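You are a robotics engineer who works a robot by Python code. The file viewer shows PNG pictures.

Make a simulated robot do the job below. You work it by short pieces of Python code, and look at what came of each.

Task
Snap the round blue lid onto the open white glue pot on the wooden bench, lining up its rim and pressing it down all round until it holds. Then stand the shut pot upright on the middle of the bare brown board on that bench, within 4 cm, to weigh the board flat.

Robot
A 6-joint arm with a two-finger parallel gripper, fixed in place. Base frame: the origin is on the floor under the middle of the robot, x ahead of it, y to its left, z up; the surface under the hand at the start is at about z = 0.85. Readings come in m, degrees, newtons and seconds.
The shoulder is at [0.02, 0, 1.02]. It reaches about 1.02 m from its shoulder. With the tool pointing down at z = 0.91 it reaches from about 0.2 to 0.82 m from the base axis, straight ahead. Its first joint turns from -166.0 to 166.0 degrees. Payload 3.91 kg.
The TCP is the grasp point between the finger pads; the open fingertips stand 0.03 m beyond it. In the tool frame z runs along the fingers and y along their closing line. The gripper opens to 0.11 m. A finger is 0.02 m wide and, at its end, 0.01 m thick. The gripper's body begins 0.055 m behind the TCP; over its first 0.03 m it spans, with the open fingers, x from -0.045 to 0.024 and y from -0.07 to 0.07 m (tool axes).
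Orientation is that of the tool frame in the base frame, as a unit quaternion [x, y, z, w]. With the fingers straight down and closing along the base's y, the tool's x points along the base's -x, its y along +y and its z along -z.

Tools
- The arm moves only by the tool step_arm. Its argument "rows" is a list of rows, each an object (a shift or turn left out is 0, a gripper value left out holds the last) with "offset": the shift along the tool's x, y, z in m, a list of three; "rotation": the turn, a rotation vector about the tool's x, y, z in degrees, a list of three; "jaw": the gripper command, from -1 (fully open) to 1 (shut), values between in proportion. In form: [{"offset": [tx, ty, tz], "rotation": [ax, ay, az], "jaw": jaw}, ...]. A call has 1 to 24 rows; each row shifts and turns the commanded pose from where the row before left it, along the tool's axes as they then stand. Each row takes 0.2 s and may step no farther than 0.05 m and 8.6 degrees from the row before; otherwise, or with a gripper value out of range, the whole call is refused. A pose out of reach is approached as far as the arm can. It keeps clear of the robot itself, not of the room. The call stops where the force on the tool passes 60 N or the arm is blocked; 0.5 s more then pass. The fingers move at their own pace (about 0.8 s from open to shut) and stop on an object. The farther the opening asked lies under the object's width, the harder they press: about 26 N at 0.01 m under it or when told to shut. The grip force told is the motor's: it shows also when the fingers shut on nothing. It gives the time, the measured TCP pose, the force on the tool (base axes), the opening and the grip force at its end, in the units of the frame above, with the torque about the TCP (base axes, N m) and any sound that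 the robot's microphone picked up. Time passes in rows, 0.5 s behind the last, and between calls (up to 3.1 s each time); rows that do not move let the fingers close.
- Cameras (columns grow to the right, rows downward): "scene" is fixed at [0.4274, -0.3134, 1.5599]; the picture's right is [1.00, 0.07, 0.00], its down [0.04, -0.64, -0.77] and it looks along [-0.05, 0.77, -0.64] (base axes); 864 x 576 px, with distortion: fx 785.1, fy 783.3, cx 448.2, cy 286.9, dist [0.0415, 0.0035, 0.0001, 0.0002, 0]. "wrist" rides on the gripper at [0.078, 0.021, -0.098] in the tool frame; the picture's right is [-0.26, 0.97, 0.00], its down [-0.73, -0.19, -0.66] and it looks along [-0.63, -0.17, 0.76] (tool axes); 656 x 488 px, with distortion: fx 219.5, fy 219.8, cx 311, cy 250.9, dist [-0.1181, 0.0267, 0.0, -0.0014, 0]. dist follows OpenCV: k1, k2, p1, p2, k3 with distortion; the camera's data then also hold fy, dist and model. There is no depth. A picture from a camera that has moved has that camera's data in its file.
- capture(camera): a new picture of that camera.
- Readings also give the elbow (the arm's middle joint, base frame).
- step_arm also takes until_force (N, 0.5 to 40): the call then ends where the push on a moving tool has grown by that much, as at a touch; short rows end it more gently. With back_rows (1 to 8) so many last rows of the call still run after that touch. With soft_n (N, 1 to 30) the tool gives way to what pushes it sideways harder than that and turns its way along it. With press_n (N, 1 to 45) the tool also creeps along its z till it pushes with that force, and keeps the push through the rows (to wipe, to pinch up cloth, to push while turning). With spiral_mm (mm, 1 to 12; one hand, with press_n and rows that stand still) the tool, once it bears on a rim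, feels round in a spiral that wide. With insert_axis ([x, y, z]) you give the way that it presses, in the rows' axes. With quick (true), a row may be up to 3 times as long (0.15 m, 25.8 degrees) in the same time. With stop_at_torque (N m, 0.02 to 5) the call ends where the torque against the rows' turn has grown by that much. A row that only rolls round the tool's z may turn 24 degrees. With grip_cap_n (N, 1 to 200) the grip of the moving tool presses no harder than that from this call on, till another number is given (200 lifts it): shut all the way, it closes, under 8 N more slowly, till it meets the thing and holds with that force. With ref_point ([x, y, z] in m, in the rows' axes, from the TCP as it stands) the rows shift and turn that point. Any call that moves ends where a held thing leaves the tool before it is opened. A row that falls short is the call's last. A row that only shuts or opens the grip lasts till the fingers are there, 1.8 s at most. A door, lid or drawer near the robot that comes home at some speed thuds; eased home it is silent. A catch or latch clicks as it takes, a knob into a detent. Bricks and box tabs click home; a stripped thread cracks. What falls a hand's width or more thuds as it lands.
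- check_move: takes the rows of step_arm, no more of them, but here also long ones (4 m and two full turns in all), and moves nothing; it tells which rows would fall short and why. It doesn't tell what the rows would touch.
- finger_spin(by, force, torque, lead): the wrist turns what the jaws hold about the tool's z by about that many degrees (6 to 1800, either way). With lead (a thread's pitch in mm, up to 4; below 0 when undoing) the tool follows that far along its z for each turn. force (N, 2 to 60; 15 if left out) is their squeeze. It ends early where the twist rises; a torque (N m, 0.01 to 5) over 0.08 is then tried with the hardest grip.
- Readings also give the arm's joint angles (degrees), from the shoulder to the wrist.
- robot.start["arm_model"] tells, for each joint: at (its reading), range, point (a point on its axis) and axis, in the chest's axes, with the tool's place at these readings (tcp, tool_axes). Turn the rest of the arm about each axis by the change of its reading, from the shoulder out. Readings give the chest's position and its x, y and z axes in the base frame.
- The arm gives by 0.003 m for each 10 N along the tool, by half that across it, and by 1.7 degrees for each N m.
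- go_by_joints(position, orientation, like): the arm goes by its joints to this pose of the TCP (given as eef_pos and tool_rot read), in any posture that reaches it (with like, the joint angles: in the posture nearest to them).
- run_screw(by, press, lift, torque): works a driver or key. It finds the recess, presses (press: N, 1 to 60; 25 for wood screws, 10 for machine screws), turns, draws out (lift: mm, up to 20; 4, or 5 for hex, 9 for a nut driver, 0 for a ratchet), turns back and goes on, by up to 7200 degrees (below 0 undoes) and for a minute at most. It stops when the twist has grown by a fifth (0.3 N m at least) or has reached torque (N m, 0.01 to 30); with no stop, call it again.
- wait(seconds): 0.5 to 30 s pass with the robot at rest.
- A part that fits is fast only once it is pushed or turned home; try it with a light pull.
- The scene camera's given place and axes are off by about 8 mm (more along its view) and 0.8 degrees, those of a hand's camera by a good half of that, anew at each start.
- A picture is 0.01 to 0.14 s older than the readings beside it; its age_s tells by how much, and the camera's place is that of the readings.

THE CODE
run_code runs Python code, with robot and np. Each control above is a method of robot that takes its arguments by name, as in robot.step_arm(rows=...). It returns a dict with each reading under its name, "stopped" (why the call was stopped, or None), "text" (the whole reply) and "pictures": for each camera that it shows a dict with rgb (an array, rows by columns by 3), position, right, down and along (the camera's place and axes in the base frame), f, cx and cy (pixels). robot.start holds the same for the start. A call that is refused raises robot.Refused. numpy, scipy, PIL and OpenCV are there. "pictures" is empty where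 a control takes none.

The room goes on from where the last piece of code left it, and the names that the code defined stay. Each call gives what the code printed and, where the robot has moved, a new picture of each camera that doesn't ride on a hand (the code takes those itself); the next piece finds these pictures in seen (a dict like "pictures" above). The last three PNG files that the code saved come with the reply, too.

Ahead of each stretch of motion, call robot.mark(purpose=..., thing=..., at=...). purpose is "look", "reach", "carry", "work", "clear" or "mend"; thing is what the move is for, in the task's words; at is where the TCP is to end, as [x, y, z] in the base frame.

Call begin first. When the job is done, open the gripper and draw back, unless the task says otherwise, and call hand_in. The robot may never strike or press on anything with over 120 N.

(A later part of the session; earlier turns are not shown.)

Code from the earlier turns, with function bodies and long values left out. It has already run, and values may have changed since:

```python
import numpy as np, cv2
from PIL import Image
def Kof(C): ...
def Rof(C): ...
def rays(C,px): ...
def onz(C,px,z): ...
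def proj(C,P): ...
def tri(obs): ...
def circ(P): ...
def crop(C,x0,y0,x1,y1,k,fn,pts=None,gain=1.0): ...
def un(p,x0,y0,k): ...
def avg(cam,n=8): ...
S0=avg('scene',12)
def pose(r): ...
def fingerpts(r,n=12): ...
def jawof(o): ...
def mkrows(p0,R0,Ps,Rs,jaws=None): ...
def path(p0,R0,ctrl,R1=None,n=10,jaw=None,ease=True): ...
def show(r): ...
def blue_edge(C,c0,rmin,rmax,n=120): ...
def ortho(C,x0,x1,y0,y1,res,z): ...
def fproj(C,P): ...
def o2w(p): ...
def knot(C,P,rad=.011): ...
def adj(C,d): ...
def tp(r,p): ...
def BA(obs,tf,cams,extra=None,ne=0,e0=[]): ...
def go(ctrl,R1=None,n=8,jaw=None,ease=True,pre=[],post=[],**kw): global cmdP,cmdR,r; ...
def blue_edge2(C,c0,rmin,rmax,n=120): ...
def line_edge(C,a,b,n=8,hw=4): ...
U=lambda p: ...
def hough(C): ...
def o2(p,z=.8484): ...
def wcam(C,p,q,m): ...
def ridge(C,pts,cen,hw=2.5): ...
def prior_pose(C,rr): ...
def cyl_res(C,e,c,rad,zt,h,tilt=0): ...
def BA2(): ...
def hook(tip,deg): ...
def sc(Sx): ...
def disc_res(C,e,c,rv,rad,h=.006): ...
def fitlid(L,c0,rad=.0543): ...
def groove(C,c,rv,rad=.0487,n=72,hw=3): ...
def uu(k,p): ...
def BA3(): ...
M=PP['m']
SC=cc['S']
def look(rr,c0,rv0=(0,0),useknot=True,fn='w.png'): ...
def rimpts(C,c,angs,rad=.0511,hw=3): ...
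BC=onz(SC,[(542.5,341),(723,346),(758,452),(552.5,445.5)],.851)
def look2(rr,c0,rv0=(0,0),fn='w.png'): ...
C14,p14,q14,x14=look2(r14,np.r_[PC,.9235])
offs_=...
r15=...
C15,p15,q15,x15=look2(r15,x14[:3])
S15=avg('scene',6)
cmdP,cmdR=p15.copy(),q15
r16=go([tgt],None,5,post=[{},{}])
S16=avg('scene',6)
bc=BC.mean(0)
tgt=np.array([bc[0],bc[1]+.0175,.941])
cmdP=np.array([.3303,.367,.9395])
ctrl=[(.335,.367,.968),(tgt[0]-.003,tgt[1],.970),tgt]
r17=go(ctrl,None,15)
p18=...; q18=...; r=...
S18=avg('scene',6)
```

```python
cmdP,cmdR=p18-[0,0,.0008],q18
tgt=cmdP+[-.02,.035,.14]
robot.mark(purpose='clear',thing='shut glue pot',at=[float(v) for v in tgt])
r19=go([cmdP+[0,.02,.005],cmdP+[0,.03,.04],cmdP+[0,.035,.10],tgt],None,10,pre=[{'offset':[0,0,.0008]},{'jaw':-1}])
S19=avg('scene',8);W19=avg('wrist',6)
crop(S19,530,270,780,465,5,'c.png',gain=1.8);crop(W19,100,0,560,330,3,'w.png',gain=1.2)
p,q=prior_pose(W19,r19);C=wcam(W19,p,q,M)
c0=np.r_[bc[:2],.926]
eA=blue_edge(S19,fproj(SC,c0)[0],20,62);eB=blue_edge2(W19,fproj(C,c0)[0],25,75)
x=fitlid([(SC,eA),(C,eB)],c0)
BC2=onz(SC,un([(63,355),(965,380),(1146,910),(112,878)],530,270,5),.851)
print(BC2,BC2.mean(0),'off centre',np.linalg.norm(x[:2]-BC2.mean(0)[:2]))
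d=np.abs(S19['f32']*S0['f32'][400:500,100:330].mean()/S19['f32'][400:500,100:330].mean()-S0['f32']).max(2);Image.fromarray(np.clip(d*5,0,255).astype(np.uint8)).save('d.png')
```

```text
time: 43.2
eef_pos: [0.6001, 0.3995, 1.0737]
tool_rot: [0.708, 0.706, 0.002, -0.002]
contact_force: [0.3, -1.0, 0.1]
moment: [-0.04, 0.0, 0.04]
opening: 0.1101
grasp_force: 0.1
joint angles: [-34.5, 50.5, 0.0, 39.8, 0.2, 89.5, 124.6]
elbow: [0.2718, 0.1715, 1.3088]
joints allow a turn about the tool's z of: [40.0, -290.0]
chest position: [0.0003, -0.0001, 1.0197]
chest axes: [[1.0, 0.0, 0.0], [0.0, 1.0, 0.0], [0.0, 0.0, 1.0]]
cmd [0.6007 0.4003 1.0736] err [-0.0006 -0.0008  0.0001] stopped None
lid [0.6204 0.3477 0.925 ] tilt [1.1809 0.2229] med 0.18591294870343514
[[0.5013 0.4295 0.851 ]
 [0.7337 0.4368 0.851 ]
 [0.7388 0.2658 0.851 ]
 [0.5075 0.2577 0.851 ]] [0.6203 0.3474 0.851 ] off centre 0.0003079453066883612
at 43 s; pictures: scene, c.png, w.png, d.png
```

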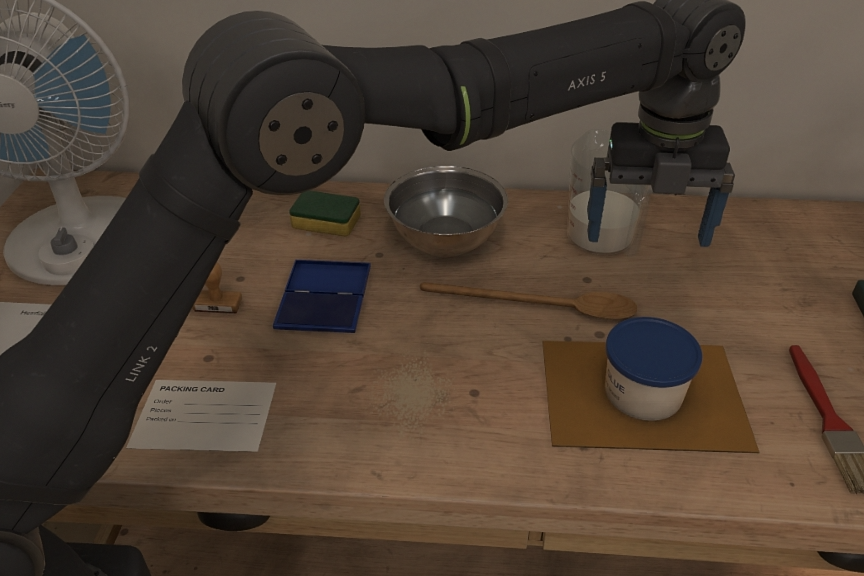

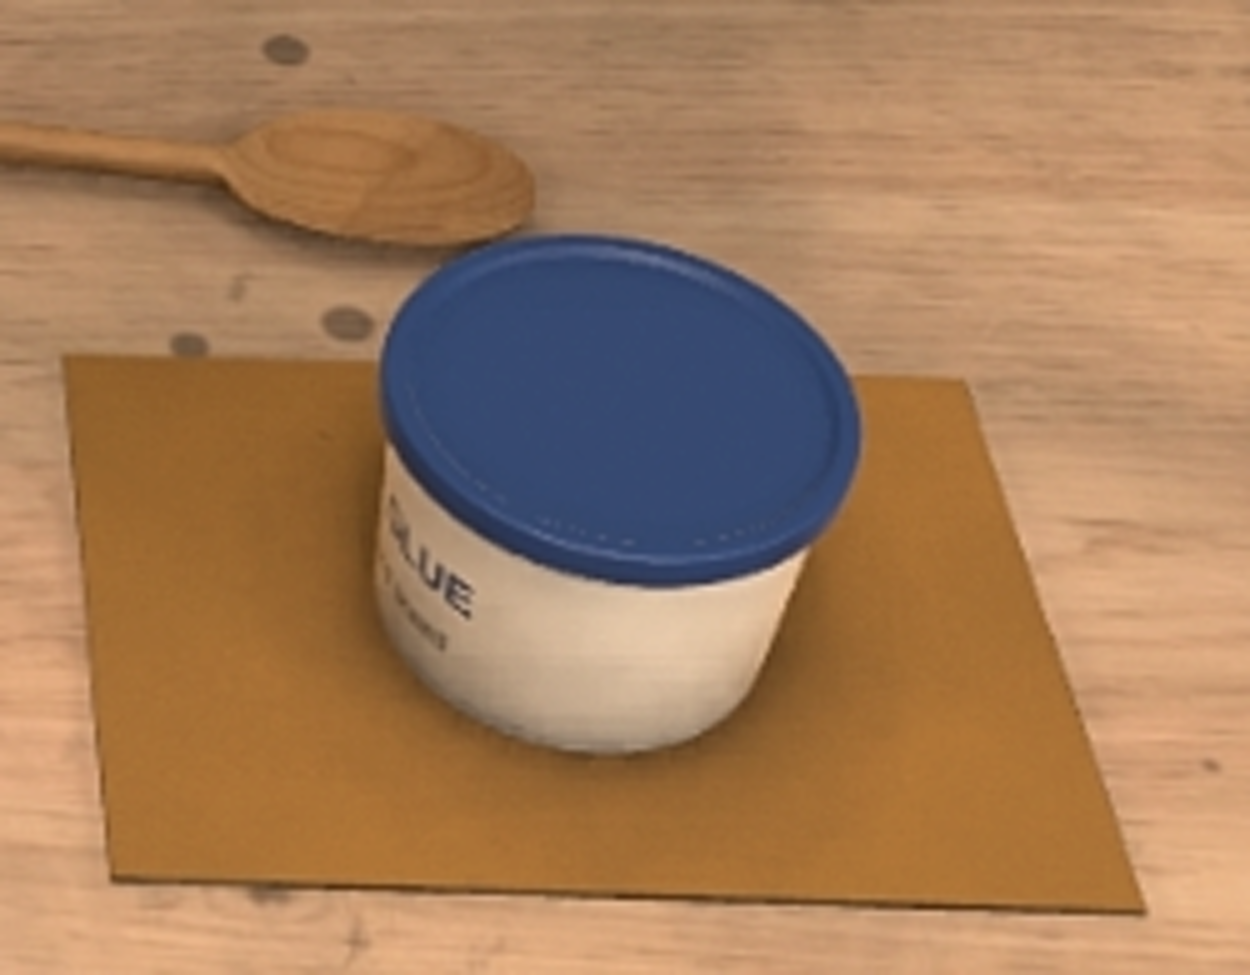

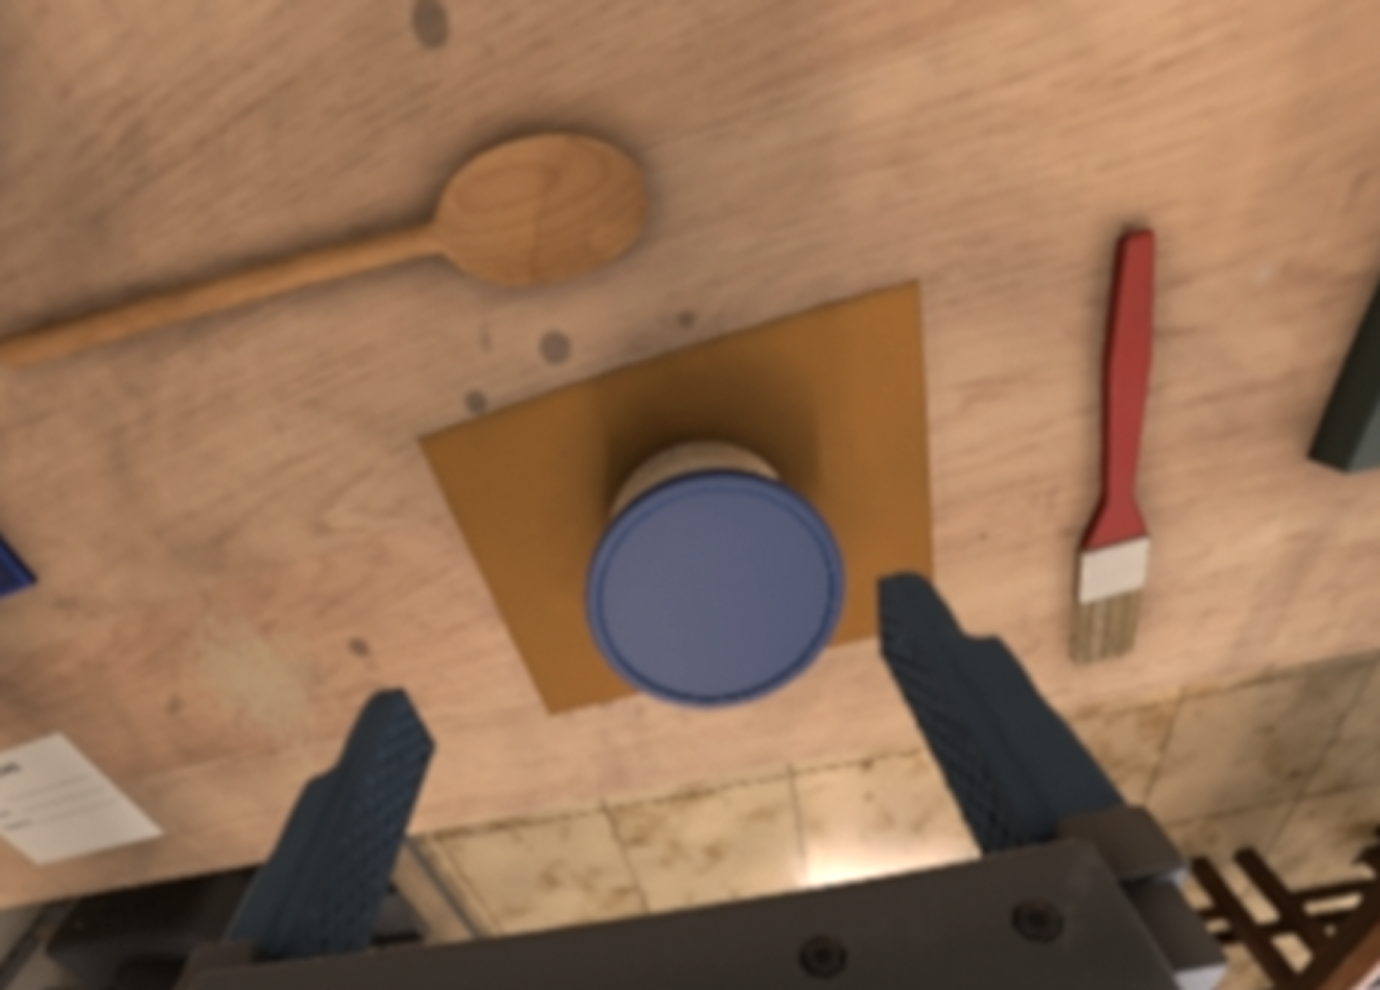

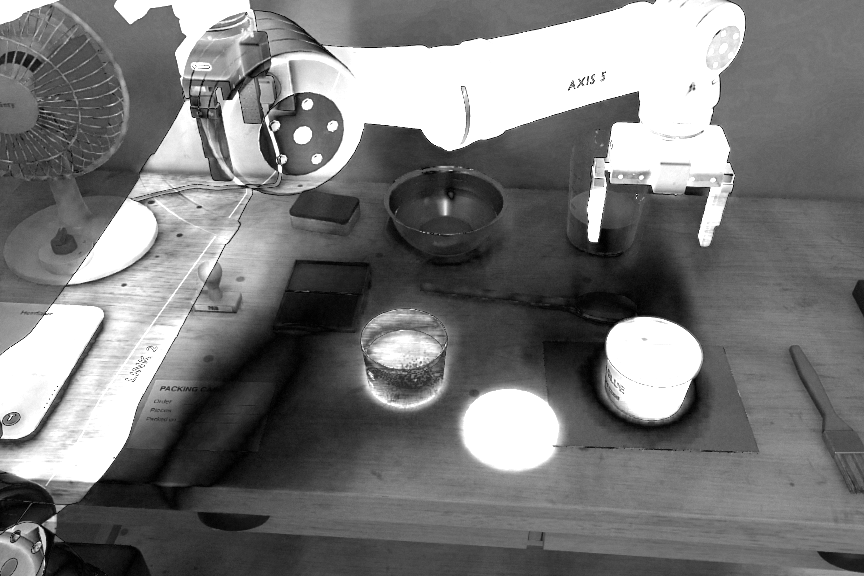

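Request:
hand_in()

```text
Handed in.
```

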